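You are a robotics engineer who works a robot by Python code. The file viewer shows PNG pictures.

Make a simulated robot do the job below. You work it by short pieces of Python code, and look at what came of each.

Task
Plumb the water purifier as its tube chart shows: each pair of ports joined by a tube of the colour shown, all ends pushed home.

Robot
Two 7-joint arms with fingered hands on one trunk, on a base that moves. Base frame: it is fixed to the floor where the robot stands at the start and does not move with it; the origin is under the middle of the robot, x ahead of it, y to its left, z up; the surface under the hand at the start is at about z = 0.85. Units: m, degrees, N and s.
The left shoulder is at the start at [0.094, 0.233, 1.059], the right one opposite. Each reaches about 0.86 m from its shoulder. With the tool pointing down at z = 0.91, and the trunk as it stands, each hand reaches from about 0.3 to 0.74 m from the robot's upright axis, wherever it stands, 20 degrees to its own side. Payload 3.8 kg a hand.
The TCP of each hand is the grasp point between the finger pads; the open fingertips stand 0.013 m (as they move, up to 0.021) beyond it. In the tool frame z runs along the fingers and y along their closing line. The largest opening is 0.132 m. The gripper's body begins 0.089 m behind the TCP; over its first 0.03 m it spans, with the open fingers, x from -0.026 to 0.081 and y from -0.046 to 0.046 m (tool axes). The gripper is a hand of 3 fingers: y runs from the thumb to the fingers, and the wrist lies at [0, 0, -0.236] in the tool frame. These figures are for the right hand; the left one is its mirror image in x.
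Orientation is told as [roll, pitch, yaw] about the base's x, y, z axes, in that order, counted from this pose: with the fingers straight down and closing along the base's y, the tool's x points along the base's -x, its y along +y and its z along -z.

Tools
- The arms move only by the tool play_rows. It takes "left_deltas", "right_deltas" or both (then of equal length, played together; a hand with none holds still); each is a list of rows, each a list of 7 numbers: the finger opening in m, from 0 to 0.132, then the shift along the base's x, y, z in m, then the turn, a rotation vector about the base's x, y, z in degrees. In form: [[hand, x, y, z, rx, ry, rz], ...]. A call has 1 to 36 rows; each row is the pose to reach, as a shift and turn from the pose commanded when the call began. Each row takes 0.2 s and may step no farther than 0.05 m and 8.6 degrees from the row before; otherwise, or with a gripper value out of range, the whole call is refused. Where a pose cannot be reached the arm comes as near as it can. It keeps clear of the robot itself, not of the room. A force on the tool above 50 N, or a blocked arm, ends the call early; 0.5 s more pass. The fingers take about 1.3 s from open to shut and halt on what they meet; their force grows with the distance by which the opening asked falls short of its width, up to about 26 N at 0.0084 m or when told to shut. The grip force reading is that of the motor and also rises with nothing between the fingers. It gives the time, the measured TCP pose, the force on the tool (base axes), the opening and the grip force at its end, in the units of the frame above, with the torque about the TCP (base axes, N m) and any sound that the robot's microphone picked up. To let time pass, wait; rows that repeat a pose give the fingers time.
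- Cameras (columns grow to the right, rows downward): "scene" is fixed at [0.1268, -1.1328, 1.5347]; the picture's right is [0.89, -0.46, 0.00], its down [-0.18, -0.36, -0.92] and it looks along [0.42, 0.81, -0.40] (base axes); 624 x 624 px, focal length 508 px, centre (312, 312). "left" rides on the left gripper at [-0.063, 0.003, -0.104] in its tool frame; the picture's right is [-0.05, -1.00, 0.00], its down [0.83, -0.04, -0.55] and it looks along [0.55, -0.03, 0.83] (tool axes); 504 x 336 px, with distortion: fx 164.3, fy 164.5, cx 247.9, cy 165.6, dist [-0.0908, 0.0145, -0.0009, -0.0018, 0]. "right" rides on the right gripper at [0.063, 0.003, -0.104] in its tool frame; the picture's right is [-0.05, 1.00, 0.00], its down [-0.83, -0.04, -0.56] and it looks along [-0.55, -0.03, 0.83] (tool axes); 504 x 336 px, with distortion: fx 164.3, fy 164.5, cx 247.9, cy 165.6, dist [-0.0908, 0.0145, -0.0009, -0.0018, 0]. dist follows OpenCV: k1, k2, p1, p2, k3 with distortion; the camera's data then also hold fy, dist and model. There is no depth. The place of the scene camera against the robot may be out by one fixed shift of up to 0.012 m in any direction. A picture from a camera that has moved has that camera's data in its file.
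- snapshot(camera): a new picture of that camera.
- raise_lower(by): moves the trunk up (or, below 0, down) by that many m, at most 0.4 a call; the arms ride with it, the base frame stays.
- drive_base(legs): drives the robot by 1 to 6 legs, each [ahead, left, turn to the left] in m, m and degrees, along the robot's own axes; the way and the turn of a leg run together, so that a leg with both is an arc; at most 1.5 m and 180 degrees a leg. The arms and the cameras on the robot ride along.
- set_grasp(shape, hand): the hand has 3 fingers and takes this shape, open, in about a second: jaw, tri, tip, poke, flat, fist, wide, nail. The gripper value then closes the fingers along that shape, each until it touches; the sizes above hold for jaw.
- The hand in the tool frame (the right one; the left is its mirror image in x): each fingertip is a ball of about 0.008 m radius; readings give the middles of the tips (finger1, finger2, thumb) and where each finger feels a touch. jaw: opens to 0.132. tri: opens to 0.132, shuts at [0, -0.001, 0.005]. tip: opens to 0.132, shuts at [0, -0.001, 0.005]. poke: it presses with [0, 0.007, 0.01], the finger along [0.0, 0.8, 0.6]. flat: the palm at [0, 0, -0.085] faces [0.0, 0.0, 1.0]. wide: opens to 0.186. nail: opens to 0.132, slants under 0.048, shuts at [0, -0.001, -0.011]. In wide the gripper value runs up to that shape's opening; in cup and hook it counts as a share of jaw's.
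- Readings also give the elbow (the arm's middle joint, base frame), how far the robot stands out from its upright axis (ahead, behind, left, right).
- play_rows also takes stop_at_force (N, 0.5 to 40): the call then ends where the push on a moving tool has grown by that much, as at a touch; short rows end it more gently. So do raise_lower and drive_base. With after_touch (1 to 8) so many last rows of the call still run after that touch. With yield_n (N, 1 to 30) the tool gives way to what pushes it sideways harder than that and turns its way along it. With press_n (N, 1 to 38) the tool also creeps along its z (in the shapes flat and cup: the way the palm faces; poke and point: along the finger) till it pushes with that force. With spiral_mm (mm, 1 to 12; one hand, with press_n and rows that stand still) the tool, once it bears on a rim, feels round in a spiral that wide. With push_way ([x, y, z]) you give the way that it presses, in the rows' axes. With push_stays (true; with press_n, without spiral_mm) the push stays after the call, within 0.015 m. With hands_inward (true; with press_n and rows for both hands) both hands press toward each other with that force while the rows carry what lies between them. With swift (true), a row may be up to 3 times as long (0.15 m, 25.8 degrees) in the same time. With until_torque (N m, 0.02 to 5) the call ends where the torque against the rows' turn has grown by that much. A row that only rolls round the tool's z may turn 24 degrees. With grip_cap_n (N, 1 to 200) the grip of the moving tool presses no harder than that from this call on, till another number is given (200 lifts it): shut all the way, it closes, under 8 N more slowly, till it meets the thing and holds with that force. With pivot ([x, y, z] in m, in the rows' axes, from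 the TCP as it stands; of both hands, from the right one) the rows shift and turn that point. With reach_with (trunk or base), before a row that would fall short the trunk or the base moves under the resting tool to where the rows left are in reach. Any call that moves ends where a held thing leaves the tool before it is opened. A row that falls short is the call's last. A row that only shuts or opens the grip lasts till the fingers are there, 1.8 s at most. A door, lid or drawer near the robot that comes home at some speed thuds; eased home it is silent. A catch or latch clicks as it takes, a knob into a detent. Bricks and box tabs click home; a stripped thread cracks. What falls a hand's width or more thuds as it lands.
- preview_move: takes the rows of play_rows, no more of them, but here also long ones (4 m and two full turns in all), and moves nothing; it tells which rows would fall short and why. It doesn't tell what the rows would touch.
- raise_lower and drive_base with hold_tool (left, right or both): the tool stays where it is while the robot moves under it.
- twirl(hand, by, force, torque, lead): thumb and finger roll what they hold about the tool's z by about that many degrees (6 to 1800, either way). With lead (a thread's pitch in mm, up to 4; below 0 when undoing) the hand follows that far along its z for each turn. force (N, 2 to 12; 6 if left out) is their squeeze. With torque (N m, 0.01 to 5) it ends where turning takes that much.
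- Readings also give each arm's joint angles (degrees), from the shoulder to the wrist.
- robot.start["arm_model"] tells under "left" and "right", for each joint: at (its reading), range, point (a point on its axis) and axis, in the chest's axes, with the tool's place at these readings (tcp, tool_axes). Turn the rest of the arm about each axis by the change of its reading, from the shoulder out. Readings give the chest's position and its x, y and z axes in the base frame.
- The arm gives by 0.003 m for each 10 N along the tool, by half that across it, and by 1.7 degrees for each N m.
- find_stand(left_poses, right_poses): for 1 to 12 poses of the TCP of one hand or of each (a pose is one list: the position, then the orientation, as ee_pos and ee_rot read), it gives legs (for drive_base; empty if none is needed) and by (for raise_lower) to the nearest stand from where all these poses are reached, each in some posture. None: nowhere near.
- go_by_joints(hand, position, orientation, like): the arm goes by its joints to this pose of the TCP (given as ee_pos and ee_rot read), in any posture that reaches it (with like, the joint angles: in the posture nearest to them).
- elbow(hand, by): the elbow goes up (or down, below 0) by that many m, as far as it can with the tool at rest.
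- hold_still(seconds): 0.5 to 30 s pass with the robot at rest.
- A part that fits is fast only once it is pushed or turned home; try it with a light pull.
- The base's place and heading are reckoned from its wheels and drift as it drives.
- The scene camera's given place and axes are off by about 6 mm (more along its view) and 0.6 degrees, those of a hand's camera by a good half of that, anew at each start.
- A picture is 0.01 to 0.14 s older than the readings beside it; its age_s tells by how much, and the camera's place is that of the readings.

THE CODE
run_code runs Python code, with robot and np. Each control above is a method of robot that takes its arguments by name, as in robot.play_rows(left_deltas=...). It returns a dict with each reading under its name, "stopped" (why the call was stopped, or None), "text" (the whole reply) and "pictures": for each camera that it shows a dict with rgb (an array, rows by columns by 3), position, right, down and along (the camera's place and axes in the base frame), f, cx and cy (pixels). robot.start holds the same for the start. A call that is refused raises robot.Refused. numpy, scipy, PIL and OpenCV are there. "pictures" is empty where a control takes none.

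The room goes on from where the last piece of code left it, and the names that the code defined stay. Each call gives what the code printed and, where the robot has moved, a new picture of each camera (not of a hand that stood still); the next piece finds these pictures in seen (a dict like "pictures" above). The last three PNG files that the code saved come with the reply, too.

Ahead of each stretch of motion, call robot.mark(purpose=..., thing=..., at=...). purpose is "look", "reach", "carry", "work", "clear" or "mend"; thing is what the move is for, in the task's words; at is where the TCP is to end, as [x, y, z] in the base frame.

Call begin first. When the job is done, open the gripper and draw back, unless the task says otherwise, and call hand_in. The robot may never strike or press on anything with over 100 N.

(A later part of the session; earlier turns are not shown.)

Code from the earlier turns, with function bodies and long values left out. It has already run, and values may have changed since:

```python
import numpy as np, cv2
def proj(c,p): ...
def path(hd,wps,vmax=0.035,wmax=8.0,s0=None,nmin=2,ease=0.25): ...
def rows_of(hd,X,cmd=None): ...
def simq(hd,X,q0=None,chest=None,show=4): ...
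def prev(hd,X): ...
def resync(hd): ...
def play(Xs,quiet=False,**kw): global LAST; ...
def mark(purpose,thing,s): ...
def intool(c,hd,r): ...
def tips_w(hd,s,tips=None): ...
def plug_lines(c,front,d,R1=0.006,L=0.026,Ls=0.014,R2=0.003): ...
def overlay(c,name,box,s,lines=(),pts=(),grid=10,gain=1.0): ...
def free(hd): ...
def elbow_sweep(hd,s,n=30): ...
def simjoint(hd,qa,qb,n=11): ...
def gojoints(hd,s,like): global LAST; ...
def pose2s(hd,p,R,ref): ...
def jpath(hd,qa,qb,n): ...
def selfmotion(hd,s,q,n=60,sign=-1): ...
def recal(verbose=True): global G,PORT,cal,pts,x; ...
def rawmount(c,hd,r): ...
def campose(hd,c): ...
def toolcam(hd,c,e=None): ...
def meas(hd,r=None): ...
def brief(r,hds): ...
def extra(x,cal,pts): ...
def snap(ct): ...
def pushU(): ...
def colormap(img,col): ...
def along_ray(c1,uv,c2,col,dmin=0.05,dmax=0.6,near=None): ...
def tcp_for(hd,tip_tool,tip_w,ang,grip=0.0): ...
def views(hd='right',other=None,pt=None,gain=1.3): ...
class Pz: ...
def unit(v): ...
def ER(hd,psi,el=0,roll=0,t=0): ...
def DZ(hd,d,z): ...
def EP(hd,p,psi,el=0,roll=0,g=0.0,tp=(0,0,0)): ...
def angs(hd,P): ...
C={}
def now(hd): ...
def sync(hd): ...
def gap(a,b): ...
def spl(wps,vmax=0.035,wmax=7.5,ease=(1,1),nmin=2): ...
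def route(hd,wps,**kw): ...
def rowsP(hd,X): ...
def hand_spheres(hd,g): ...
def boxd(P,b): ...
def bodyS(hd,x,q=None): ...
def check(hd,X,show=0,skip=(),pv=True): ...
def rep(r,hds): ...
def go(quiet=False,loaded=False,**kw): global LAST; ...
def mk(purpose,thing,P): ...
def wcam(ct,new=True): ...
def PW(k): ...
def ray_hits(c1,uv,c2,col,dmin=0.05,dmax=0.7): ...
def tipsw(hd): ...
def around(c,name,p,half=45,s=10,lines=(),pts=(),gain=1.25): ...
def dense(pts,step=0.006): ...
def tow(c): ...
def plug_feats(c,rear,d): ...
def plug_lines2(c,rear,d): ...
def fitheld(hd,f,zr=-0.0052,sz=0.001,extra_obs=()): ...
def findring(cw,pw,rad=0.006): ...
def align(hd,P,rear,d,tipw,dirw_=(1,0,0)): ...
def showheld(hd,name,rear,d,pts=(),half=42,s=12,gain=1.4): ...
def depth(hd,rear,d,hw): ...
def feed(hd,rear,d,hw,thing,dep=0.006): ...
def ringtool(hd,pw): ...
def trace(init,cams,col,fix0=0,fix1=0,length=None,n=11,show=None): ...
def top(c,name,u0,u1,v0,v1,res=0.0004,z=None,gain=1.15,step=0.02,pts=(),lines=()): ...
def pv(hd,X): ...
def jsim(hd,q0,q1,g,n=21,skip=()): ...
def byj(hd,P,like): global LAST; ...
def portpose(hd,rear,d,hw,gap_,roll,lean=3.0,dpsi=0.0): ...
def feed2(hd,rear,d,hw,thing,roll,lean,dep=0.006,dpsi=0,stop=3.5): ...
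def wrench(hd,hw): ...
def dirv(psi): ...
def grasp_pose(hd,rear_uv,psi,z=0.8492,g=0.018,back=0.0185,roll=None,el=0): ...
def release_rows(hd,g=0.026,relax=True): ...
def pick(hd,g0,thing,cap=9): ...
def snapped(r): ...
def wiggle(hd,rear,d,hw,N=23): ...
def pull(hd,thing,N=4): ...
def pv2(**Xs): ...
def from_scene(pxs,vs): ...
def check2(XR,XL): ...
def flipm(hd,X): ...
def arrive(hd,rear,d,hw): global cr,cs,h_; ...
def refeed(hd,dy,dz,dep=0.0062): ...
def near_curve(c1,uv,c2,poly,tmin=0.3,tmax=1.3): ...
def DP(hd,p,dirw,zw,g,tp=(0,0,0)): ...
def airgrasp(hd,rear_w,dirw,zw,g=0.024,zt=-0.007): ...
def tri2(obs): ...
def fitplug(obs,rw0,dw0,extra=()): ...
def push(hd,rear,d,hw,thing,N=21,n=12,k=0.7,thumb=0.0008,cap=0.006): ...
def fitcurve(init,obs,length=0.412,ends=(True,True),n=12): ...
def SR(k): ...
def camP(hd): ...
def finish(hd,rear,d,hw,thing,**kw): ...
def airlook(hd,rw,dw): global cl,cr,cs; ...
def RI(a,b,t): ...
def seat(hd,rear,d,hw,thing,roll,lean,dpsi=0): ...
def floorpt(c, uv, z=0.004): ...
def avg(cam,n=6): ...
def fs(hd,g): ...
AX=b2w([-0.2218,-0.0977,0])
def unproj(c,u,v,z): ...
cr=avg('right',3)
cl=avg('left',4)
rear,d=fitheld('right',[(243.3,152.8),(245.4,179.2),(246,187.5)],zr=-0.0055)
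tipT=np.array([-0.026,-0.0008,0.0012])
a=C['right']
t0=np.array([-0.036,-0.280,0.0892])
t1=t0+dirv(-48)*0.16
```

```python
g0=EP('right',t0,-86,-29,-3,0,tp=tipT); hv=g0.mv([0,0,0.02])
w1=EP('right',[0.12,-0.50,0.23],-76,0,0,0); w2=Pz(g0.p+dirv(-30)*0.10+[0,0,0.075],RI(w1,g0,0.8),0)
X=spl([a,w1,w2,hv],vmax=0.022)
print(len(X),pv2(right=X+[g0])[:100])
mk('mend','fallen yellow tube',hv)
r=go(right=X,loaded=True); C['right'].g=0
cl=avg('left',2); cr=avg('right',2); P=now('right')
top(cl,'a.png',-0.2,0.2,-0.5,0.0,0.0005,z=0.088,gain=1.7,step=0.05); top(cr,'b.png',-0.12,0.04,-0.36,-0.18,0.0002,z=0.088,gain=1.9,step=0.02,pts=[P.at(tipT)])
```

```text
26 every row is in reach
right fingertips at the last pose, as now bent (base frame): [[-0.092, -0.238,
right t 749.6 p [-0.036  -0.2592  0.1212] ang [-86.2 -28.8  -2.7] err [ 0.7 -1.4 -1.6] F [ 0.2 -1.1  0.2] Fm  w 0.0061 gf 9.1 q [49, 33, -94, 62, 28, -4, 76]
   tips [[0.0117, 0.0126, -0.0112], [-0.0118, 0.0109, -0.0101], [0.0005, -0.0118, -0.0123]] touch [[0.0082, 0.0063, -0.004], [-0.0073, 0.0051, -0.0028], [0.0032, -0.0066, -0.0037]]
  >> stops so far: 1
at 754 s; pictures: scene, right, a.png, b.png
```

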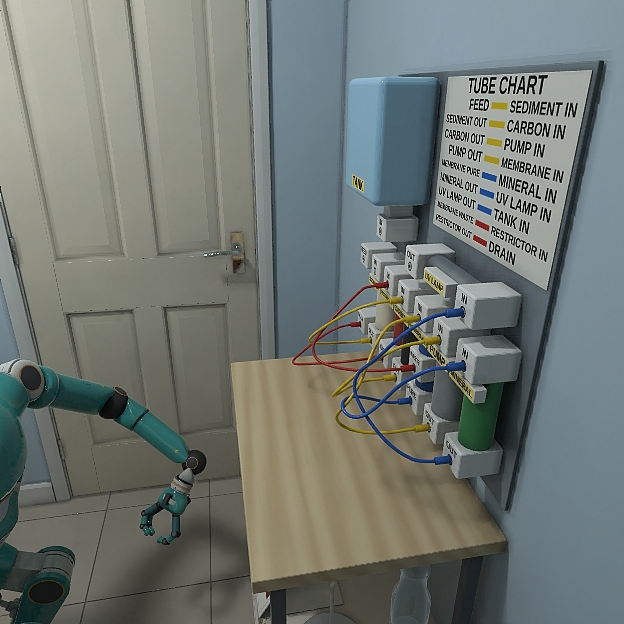

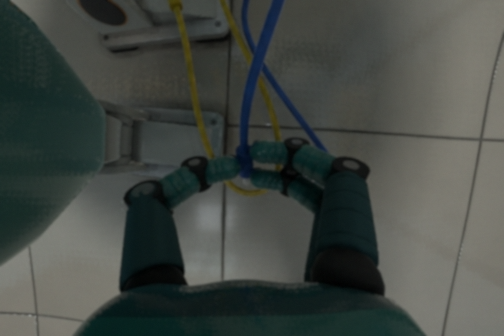

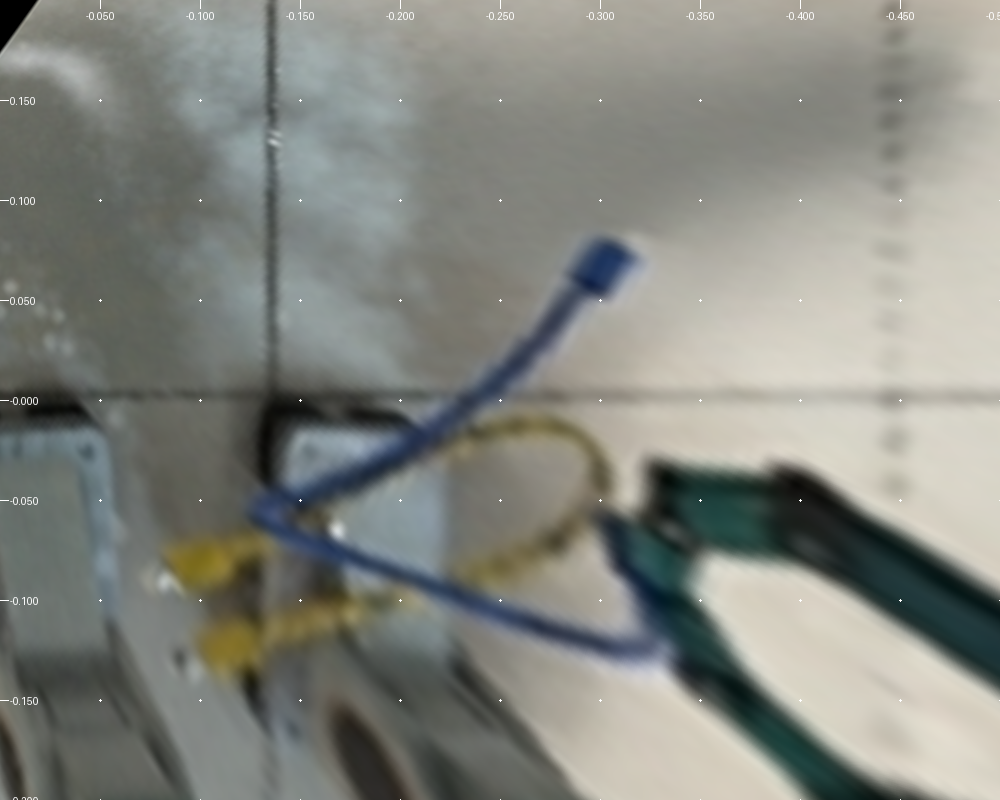

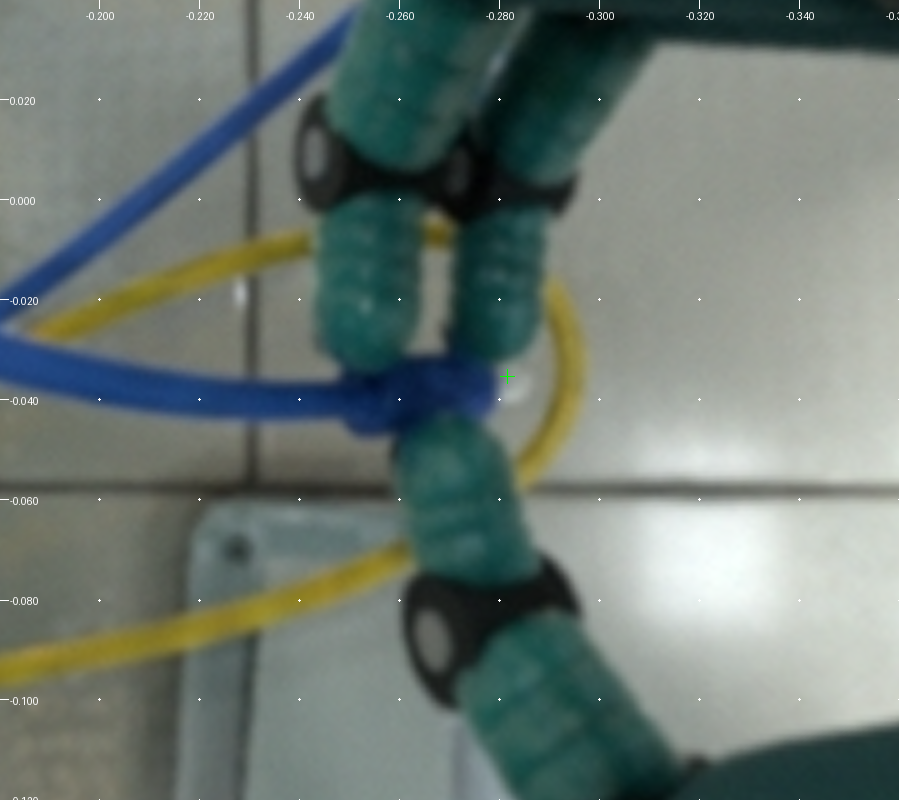

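```python
a=C['right']; a.g=0
t0=np.array([-0.034,-0.277,0.0905]); tm=t0+dirv(-55)*0.07; t1=t0+dirv(-52)*0.165
g0=EP('right',t0,-86,-29,-3,0,tp=tipT); gm=EP('right',tm,-84,-29,-2,0,tp=tipT)
X=spl([a,g0],vmax=0.006)+spl([g0,gm],vmax=0.008)
print(len(X),pv2(right=X)[:100])
mk('mend','fallen yellow tube',gm)
r=go(right=X,loaded=True,stop_at_force=4); C['right'].g=0
cl=avg('left',2); cr=avg('right',2); P=now('right'); print(P.at(tipT))
top(cl,'a.png',-0.2,0.2,-0.5,0.0,0.0005,z=0.088,gain=1.7,step=0.05); overlay(cr,'b.png',(195,125,305,225),9,gain=2.2)
```

```text
16 every row is in reach
right fingertips at the last pose, as now bent (base frame): [[-0.067, -0.301,
right t 759.3 p [-0.032  -0.2567  0.1034] ang [-86.2 -28.9  -2.7] err [-36.6  55.5  -0.8] F [ 0.3 -0.4  0.3] Fm  w 0.0 gf 9.0 q [51, 29, -100, 54, 32, 1, 78]
   tips [[0.0121, 0.0048, -0.013], [-0.0123, 0.0047, -0.0135], [0.0007, -0.0058, -0.015]] touch None
  >> stops so far: 1 / stopped in row 7 (right hand): the held thing left the tool; the commanded pose is now the measured one
[-0.0314 -0.2789  0.0899]
at 761 s; pictures: scene, right, a.png, b.png
```

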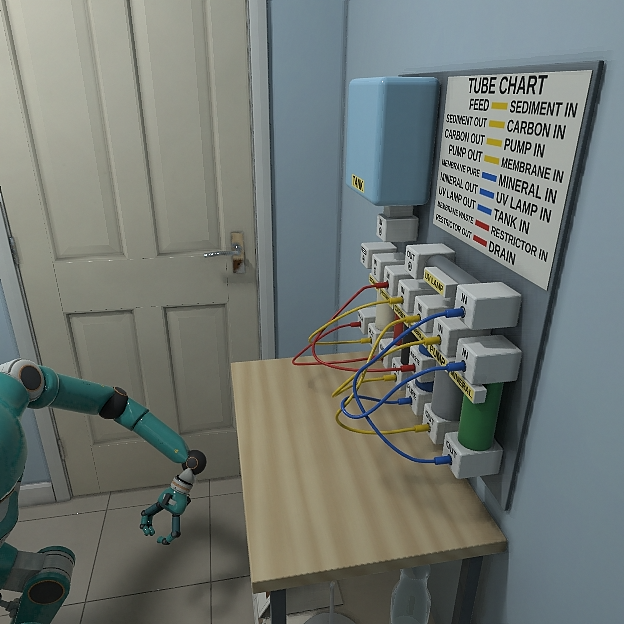

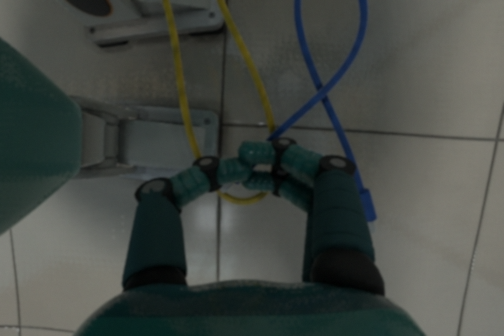

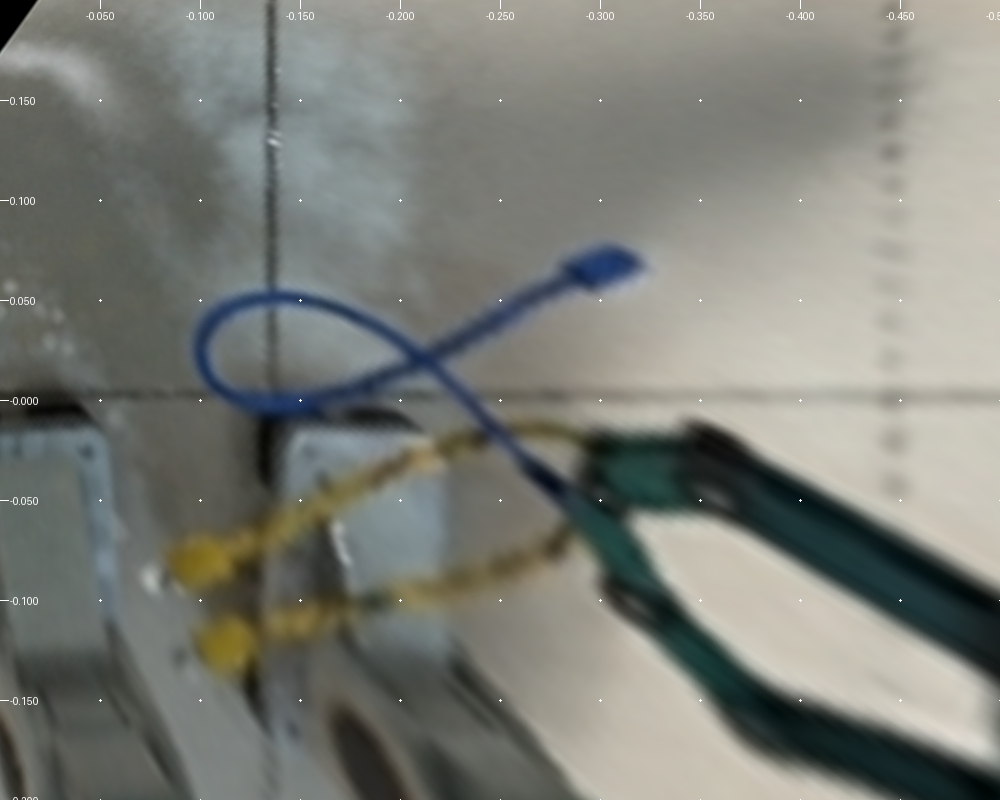

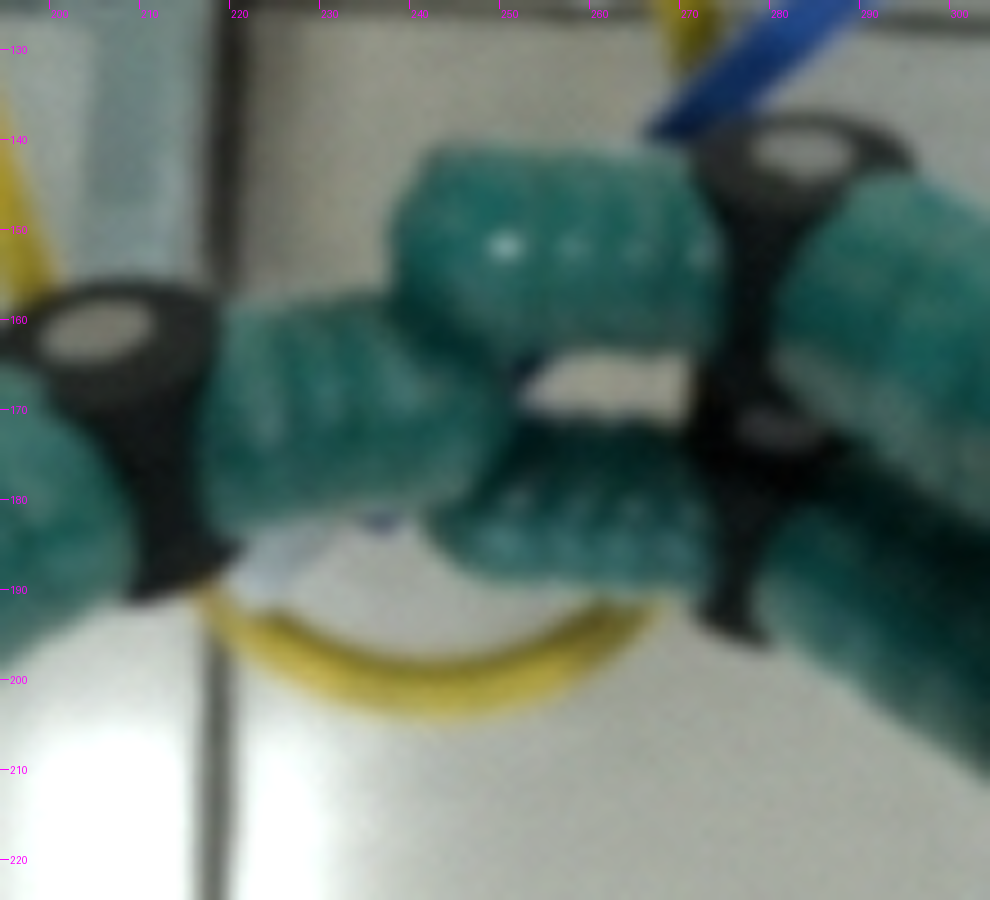

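```python
a=now('right'); a.g=0; C['right']=a
b=a.mv([0.004,-0.004,0.022],g=0.04)
mk('mend','fallen blue and yellow tubes',b)
r=go(right=[a.mv([0.001,-0.001,0.008],g=0.012),a.mv([0.003,-0.003,0.017],g=0.03),b,b],loaded=True)
cl=avg('left',2); cr=avg('right',3)
top(cl,'a.png',-0.16,0.14,-0.38,-0.04,0.00033,z=0.09,gain=1.7,step=0.02); top(cr,'b.png',-0.16,0.14,-0.38,-0.04,0.00033,z=0.09,gain=1.9,step=0.02)
```

```text
right t 762.5 p [-0.0269 -0.2623  0.1251] ang [-86.2 -28.8  -2.7] err [ 1.  -1.6 -0.4] F [-0.4  0.4  0.1] Fm  w 0.0363 gf 0.0 q [50, 34, -95, 64, 30, -5, 76]
  >> stops so far: 1
at 767 s; pictures: scene, right, a.png, b.png
```

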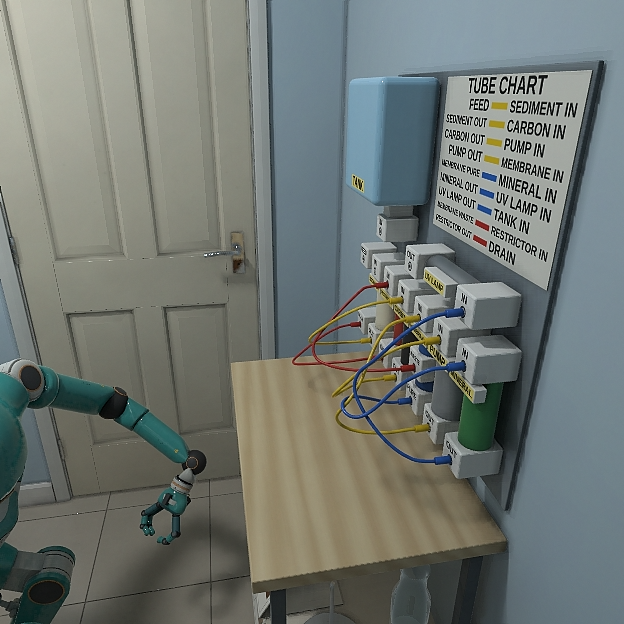

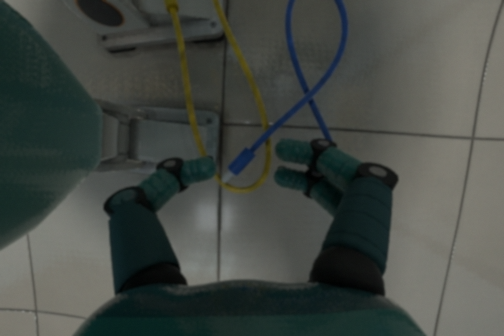

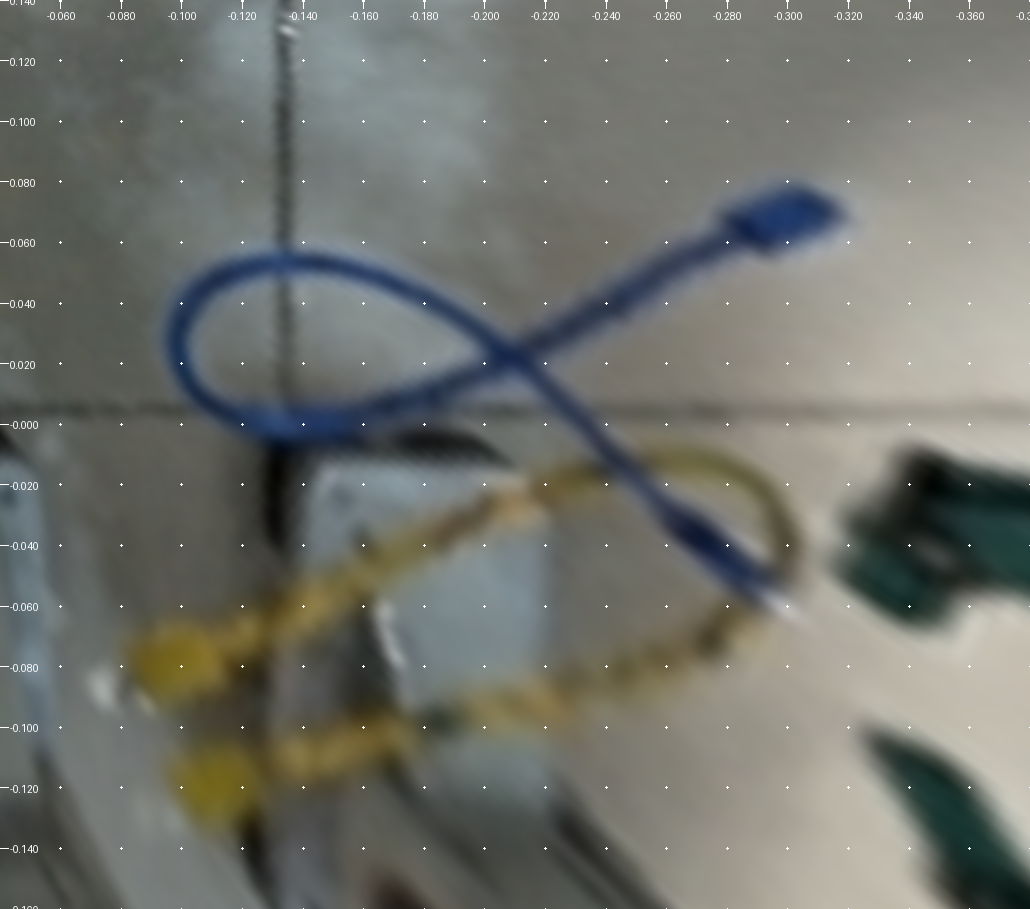

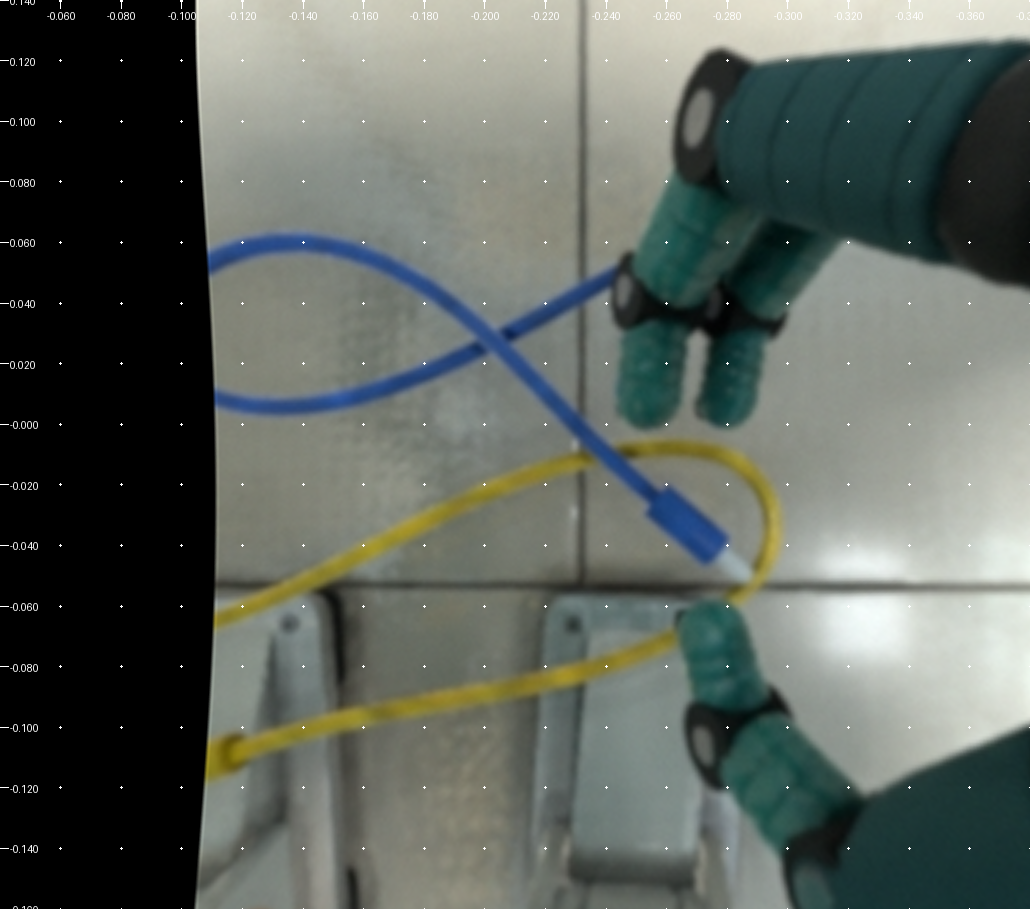

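```python
def cross_(c,name):
    f=top(c,name,-0.14,0.02,-0.30,-0.14,0.0002,z=0.0,gain=1.9,step=0.02)
cross_(cl,'a.png'); cross_(cr,'b.png')
print(cl['position'].round(3),cr['position'].round(3))
for n,l,r_ in [('cross',(0.023,-0.2085),(0.028,-0.2035)),('sleeveA',(-0.040,-0.272),(-0.034,-0.267)),('Yplug2 rear',(-0.114,-0.126),(-0.108,-0.118))]:
    print(n,tri2([(cl,proj(cl,np.array([l[0],l[1],0.09]))),(cr,proj(cr,np.array([r_[0],r_[1],0.09])))]))
```

```text
[0.27  0.144 0.386] [-0.018 -0.256  0.247]
cross (array([ 0.0265, -0.2044,  0.0937]), [[0.2, 0.0], [-0.5, -0.4]])
sleeveA (array([-0.0344, -0.2661,  0.0946]), [[0.3, 0.0], [-0.9, -0.7]])
Yplug2 rear (array([-0.1063, -0.1214,  0.0947]), [[0.2, -0.2], [-1.0, -0.7]])
at 767 s; pictures: a.png, b.png
```

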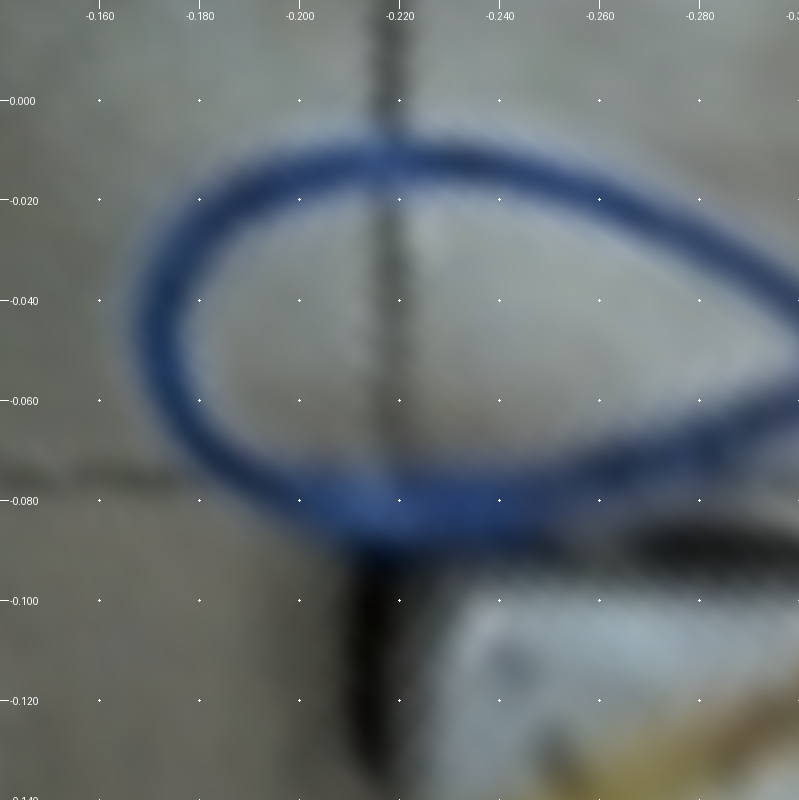

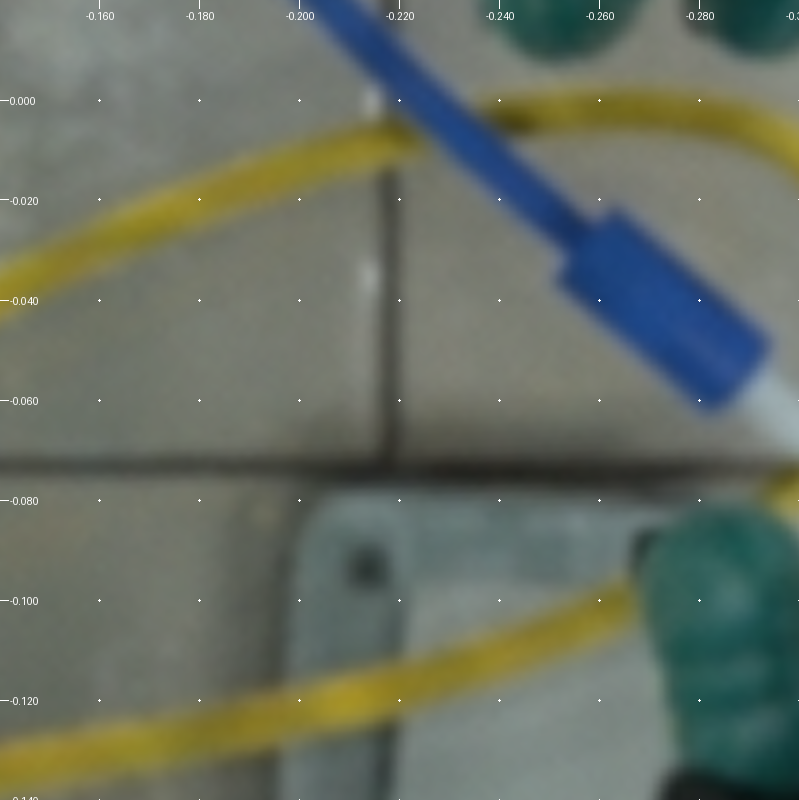

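```python
nc=np.array([-0.018,0.002,-0.0023]); sA=np.array([-0.0344,-0.2661,0.0])
a=now('right'); C['right']=Pz(a.p,C['right'].R,C['right'].g); a=C['right']
for psi,el,roll,z in [(-48,-20,0,0.095),(-48,-25,0,0.095),(-48,-30,0,0.095),(-58,-22,0,0.095),(-58,-26,0,0.095),(-48,-25,0,0.092)]:
    s0=sA-dirv(-43)*0.016+[0,0,z]; g0=EP('right',s0,psi,el,roll,0,tp=nc); g1=EP('right',s0+dirv(-45)*0.16,psi,-15,roll,0,tp=nc)
    X=spl([a,g0.mv([0,0,0.02]),g0],vmax=0.012)+spl([g0,g1],vmax=0.02)
    t=pv2(right=X); print(psi,el,roll,z,len(X),g0.p.round(4),t[:t.find('right fingertips')][:170].replace('\n',' | '))
```

```text
-48 -20 0 0.095 19 [-0.0594 -0.2434  0.099 ] right hand would fall short: row 3, 4, 5, 6, 7, 8, 9, 10, 11 (row 3: the arm would meet the robot's body; short by 0.009 m and 7.0 degrees; another posture of the arm rea
-48 -25 0 0.095 19 [-0.0592 -0.2437  0.1005] right hand would fall short: row 3, 4, 5, 6, 7, 8, 9, 10, 11 (row 3: the arm would meet the robot's body; short by 0.007 m and 5.0 degrees; another posture of the arm rea
-48 -30 0 0.095 19 [-0.0588 -0.2441  0.102 ] right hand would fall short: row 3, 4, 5, 6, 7, 8, 9, 10 (row 3: the arm would meet the robot's body; short by 0.006 m and 4.0 degrees; another posture of the arm reaches
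-58 -22 0 0.095 18 [-0.0571 -0.2414  0.0996] right hand would fall short: row 3, 4, 5, 6, 7, 8, 9, 10 (row 3: the arm would meet the robot's body; short by 0.009 m and 5.0 degrees; another posture of the arm reaches
-58 -26 0 0.095 18 [-0.0569 -0.2417  0.1008] right hand would fall short: row 3, 4, 5, 6, 7, 8, 9 (row 3: the arm would meet the robot's body; short by 0.008 m and 4.0 degrees; another posture of the arm reaches the
-48 -25 0 0.092 19 [-0.0592 -0.2437  0.0975] right hand would fall short: row 3, 4, 5, 6, 7, 8, 9, 10, 11, 13, 14, 15, 16, 17, 18 (row 3: the arm would meet the robot's body; short by 0.007 m and 5.0 degrees; anothe
at 773 s; pictures: scene
```

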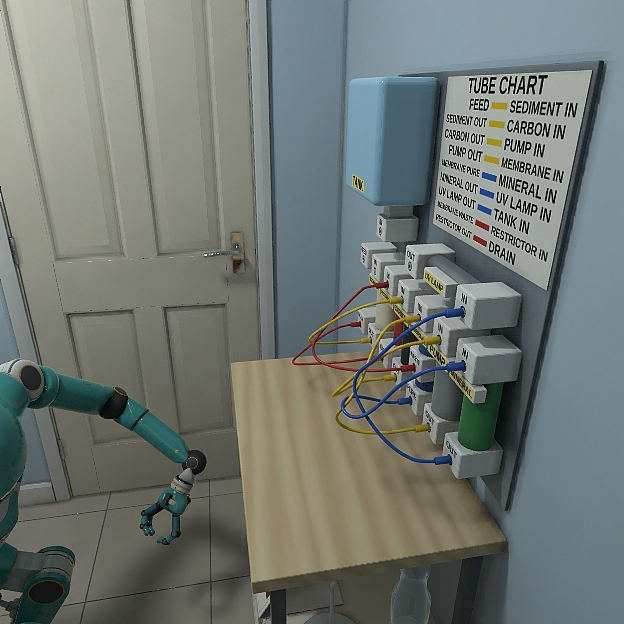

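```python
nc=np.array([-0.018,0.004,-0.0023])
for psi,el,roll,z in [(-86,-29,-3,0.095),(-80,-29,-3,0.095),(-75,-30,-3,0.095),(-70,-32,-3,0.095),(-65,-35,-3,0.095),(-60,-40,0,0.095),(-75,-30,0,0.095)]:
    s0=sA-dirv(-43)*0.015+[0,0,z]; g0=EP('right',s0,psi,el,roll,0,tp=nc); g1=EP('right',s0+dirv(-45)*0.16,-52,-15,0,0,tp=nc)
    X=spl([a,g0.mv([0,0,0.02]),g0],vmax=0.012)+spl([g0,g0.mv(dirv(-45)*0.03),g1],vmax=0.02)
    t=pv2(right=X); print(psi,el,roll,z,len(X),g0.p.round(4),t[:t.find('right fingertips')][:170].replace('\n',' | '))
```

```text
-86 -29 -3 0.095 17 [-0.0506 -0.2394  0.1019] right hand would fall short: row 3, 4, 5, 6, 7 (row 3: the arm would meet the robot's body; short by 0.009 m and 0.0 degrees; another posture of the arm reaches the last 
-80 -29 -3 0.095 17 [-0.0523 -0.2401  0.1019] right hand would fall short: row 3, 4, 5, 6, 7 (row 3: the arm would meet the robot's body; short by 0.006 m and 1.0 degrees; another posture of the arm reaches the last 
-75 -30 -3 0.095 17 [-0.0536 -0.2409  0.1022] right hand would fall short: row 3, 4, 5, 6, 7 (row 3: the arm would meet the robot's body; short by 0.004 m and 1.0 degrees; another posture of the arm reaches the last 
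-70 -32 -3 0.095 17 [-0.0548 -0.2419  0.1028] right hand would fall short: row 3, 4, 5, 6, 7 (row 3: the arm would meet the robot's body; short by 0.004 m and 2.0 degrees; another posture of the arm reaches the last 
-65 -35 -3 0.095 17 [-0.0558 -0.2432  0.1036] right hand would fall short: row 3, 4, 5, 6 (row 3: the arm would meet the robot's body; short by 0.004 m and 2.0 degrees; another posture of the arm reaches the last pos
-60 -40 0 0.095 18 [-0.0565 -0.2446  0.1048] right hand would fall short: row 4, 5 (row 4: the arm would meet the robot's body; short by 0.008 m and 6.0 degrees; another posture of the arm reaches the last pose; wit
-75 -30 0 0.095 17 [-0.0536 -0.2407  0.102 ] right hand would fall short: row 3, 4, 5, 6, 7 (row 3: the arm would meet the robot's body; short by 0.007 m and 2.0 degrees; another posture of the arm reaches the last
at 779 s; pictures: scene
```

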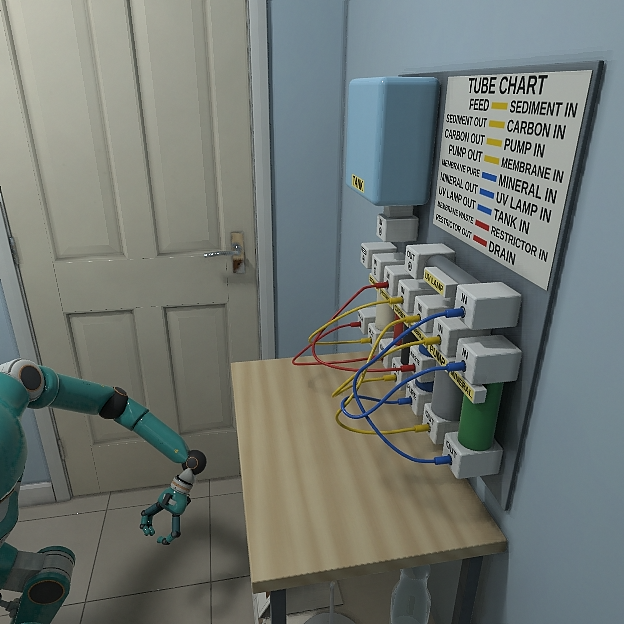

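```python
r=go(right=[a.mv([0,0,0],g=0.0)],loaded=True); a=C['right']; a.g=0
for psi,el,roll,z in [(-86,-29,-3,0.095),(-80,-29,-3,0.095),(-75,-30,-3,0.095),(-70,-32,-3,0.095),(-65,-35,-3,0.095),(-75,-30,-7,0.095),(-70,-38,-3,0.095)]:
    s0=sA-dirv(-43)*0.013+[0,0,z]; g0=EP('right',s0,psi,el,roll,0,tp=nc); g1=EP('right',s0+dirv(-45)*0.16,-52,-15,0,0,tp=nc)
    X=spl([a,g0.mv([0,0,0.02]),g0],vmax=0.012)+spl([g0,g0.mv(dirv(-45)*0.03),g1],vmax=0.02)
    t=pv2(right=X); print(psi,el,roll,z,len(X),g0.p.round(4),t[:t.find('right fingertips')][:150].replace('\n',' | '))
```

```text
right t 784.6 p [-0.027  -0.2622  0.1252] ang [-86.2 -28.8  -2.7] err [0. 0. 0.] F [0.6 0.9 0.2] Fm [ 0.  -0.1  0.2] w 0.0 gf 9.3 q [50, 34, -95, 64, 30, -5, 76]
   tips [[0.0117, 0.003, -0.0107], [-0.0116, 0.003, -0.0111], [-0.0001, -0.0079, -0.0132]] touch None
  >> stops so far: 1
-86 -29 -3 0.095 16 [-0.0492 -0.2408  0.1019] right hand would fall short: row 3, 4 (row 3: the arm would meet the robot's body; short by 0.006 m and 0.0 degrees; another posture of the arm reache
-80 -29 -3 0.095 16 [-0.0509 -0.2414  0.1019] right hand would fall short: row 3, 4 (row 3: the arm would meet the robot's body; short by 0.007 m and 1.0 degrees; another posture of the arm reache
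-75 -30 -3 0.095 16 [-0.0522 -0.2422  0.1022] right hand would fall short: row 3, 4 (row 3: the arm would meet the robot's body; short by 0.009 m and 3.0 degrees; another posture of the arm reache
-70 -32 -3 0.095 17 [-0.0534 -0.2433  0.1028] right hand would fall short: row 3, 4, 5 (row 3: the arm would meet the robot's body; short by 0.003 m and 1.0 degrees; another posture of the arm rea
-65 -35 -3 0.095 17 [-0.0544 -0.2445  0.1036] right hand would fall short: row 3, 4, 5 (row 3: the arm would meet the robot's body; short by 0.003 m and 2.0 degrees; another posture of the arm rea
-75 -30 -7 0.095 17 [-0.0523 -0.2424  0.1024] right hand would fall short: row 4 (row 4: the arm would meet the robot's body; short by 0.003 m and 2.0 degrees; another posture of the arm reaches t
-70 -38 -3 0.095 17 [-0.0531 -0.2441  0.1044] right hand would fall short: row 4 (row 4: the arm would meet the robot's body; short by 0.005 m and 5.0 degrees; another posture of the arm reaches t
at 789 s; pictures: scene, right
```

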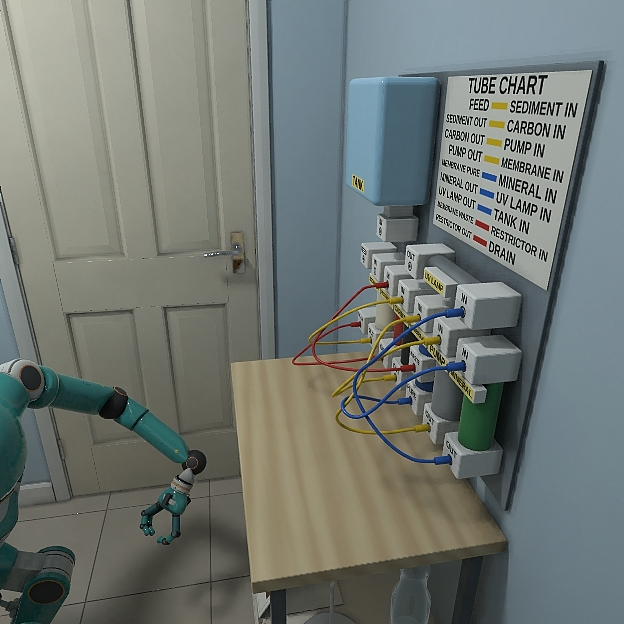

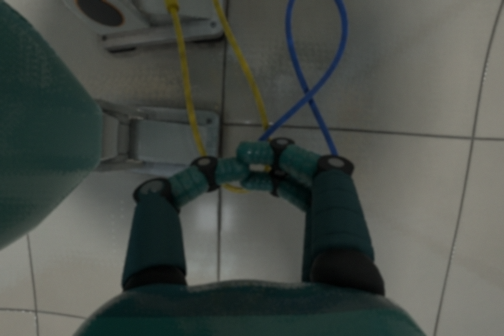

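```python
s0=sA-dirv(-43)*0.013+[0,0,0.0950]; g0=EP('right',s0,-76,-31,-4,0,tp=nc); g1=EP('right',s0+dirv(-47)*0.045,-70,-28,-2,0,tp=nc)
X=spl([a,g0.mv([0.008,-0.007,0.012]),g0.mv([0.001,-0.001,0.007]),g0],vmax=0.007)+spl([g0,g1],vmax=0.006)
t=pv2(right=X); print(len(X),t[:150])
mk('mend','fallen yellow tube',g1)
r=go(right=X,loaded=True); C['right'].g=0
cl=avg('left',2); cr=avg('right',2); P=now('right'); print(P.at(nc))
top(cl,'a.png',-0.16,0.16,-0.42,-0.04,0.00036,z=0.091,gain=1.7,step=0.02); top(cr,'b.png',-0.12,0.12,-0.42,-0.16,0.00026,z=0.091,gain=1.9,step=0.02,pts=[P.at(nc)])
```

```text
18 every row is in reach
right fingertips at the last pose, as now bent (base frame): [[-0.095, -0.253, 0.118], [-0.094, -0.274, 0.107], [-0.103, -0.265,
right t 796.7 p [-0.0246 -0.2729  0.1036] ang [-70.3 -28.2  -2.3] err [-1.8  2.8  2.1] F [-2.4  2.7  7.3] Fm  w 0.0 gf 8.9 q [63, 25, -122, 52, 35, 6, 82]
   tips [[0.0124, 0.0015, -0.0123], [-0.0115, -0.0002, -0.014], [0.0006, -0.0062, -0.0137]] touch None
  >> stops so far: 1
[-0.0147 -0.2886  0.0966]
at 801 s; pictures: scene, right, a.png, b.png
```

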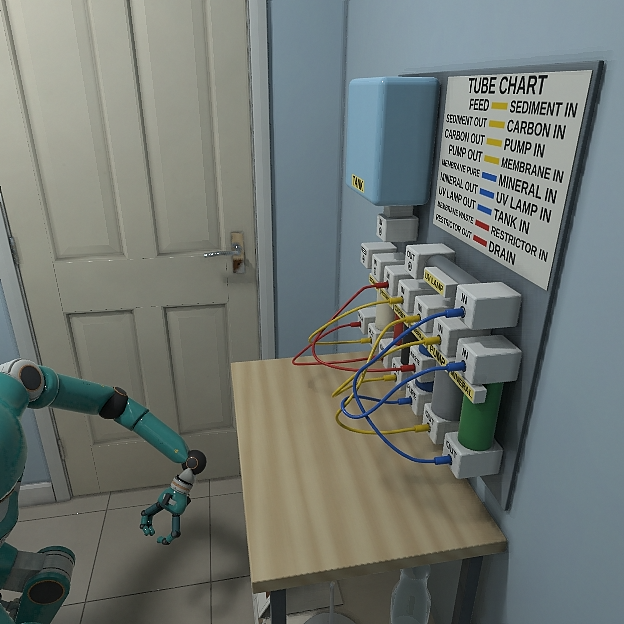

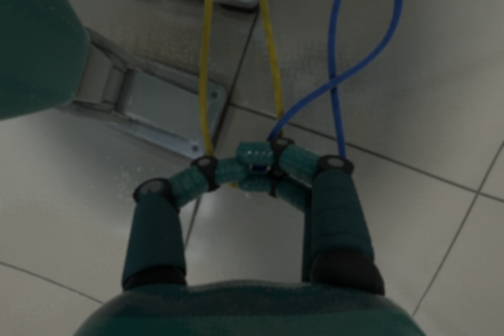

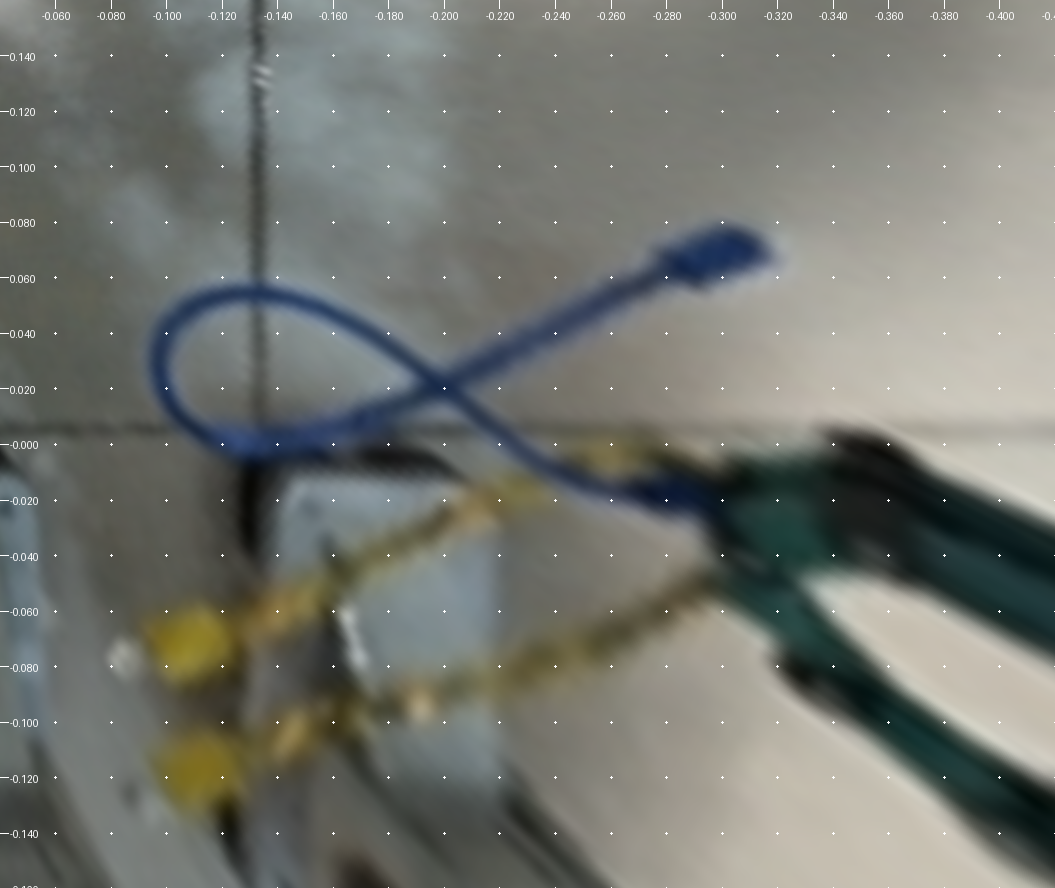

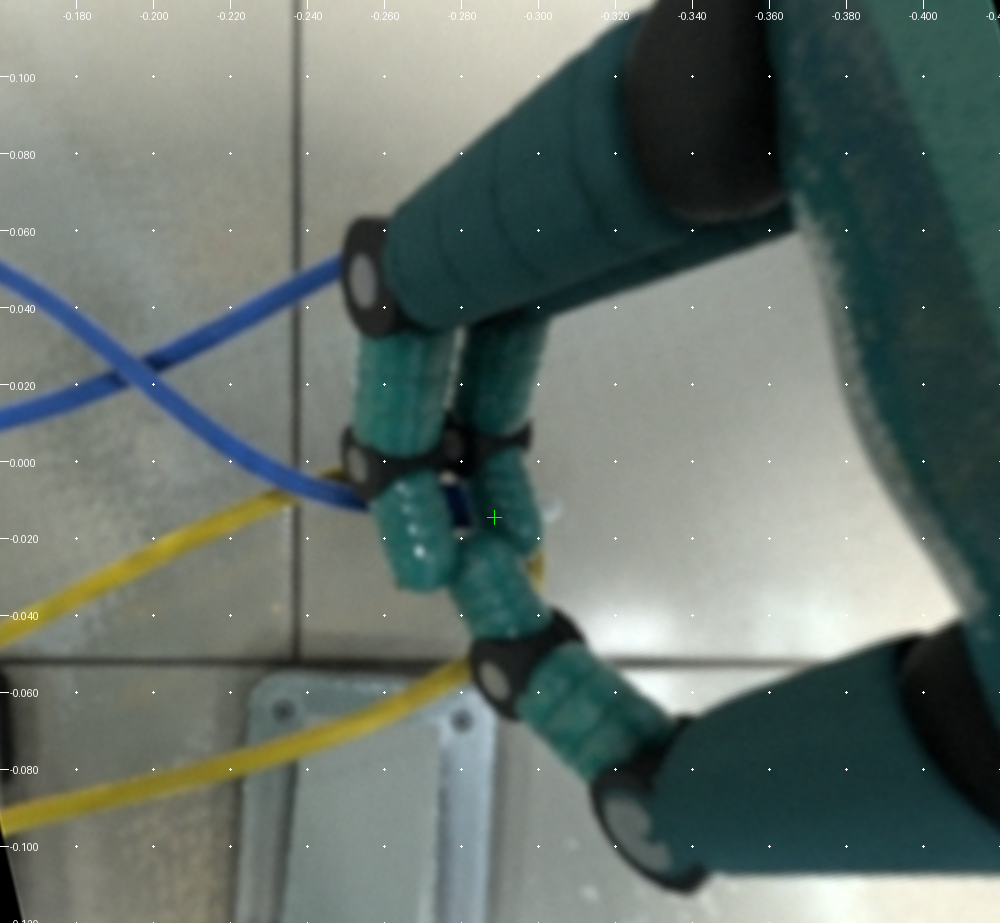

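```python
a=C['right']; a.g=0
b=a.mv(dirv(-70)*0.055+[0,0,0.0004])
X=spl([a,b],vmax=0.007); print(pv2(right=X)[:60])
mk('mend','fallen yellow tube',b)
r=go(right=X,loaded=True); C['right'].g=0
cl=avg('left',2); cr=avg('right',2); P=now('right'); print(P.at(nc),np.linalg.norm((P.at(nc)-AX)[:2]))
top(cl,'a.png',-0.16,0.16,-0.42,-0.04,0.00036,z=0.091,gain=1.7,step=0.02); top(cr,'b.png',-0.12,0.12,-0.44,-0.18,0.00026,z=0.091,gain=1.9,step=0.02,pts=[P.at(nc)])
```

```text
every row is in reach
right fingertips at the last pose, as 
right t 806.9 p [-0.004  -0.3271  0.1029] ang [-70.3 -28.1  -2.2] err [0.  0.3 1. ] F [ 0.5 -0.6  0.1] Fm  w 0.0 gf 9.1 q [64, 29, -127, 49, 35, 14, 85]
   tips [[0.0124, 0.0015, -0.0123], [-0.0117, 0.0009, -0.0128], [0.0006, -0.0062, -0.0137]] touch None
  >> stops so far: 1
[ 0.0054 -0.3415  0.0963] 0.2688664555262523
at 811 s; pictures: scene, right, a.png, b.png
```

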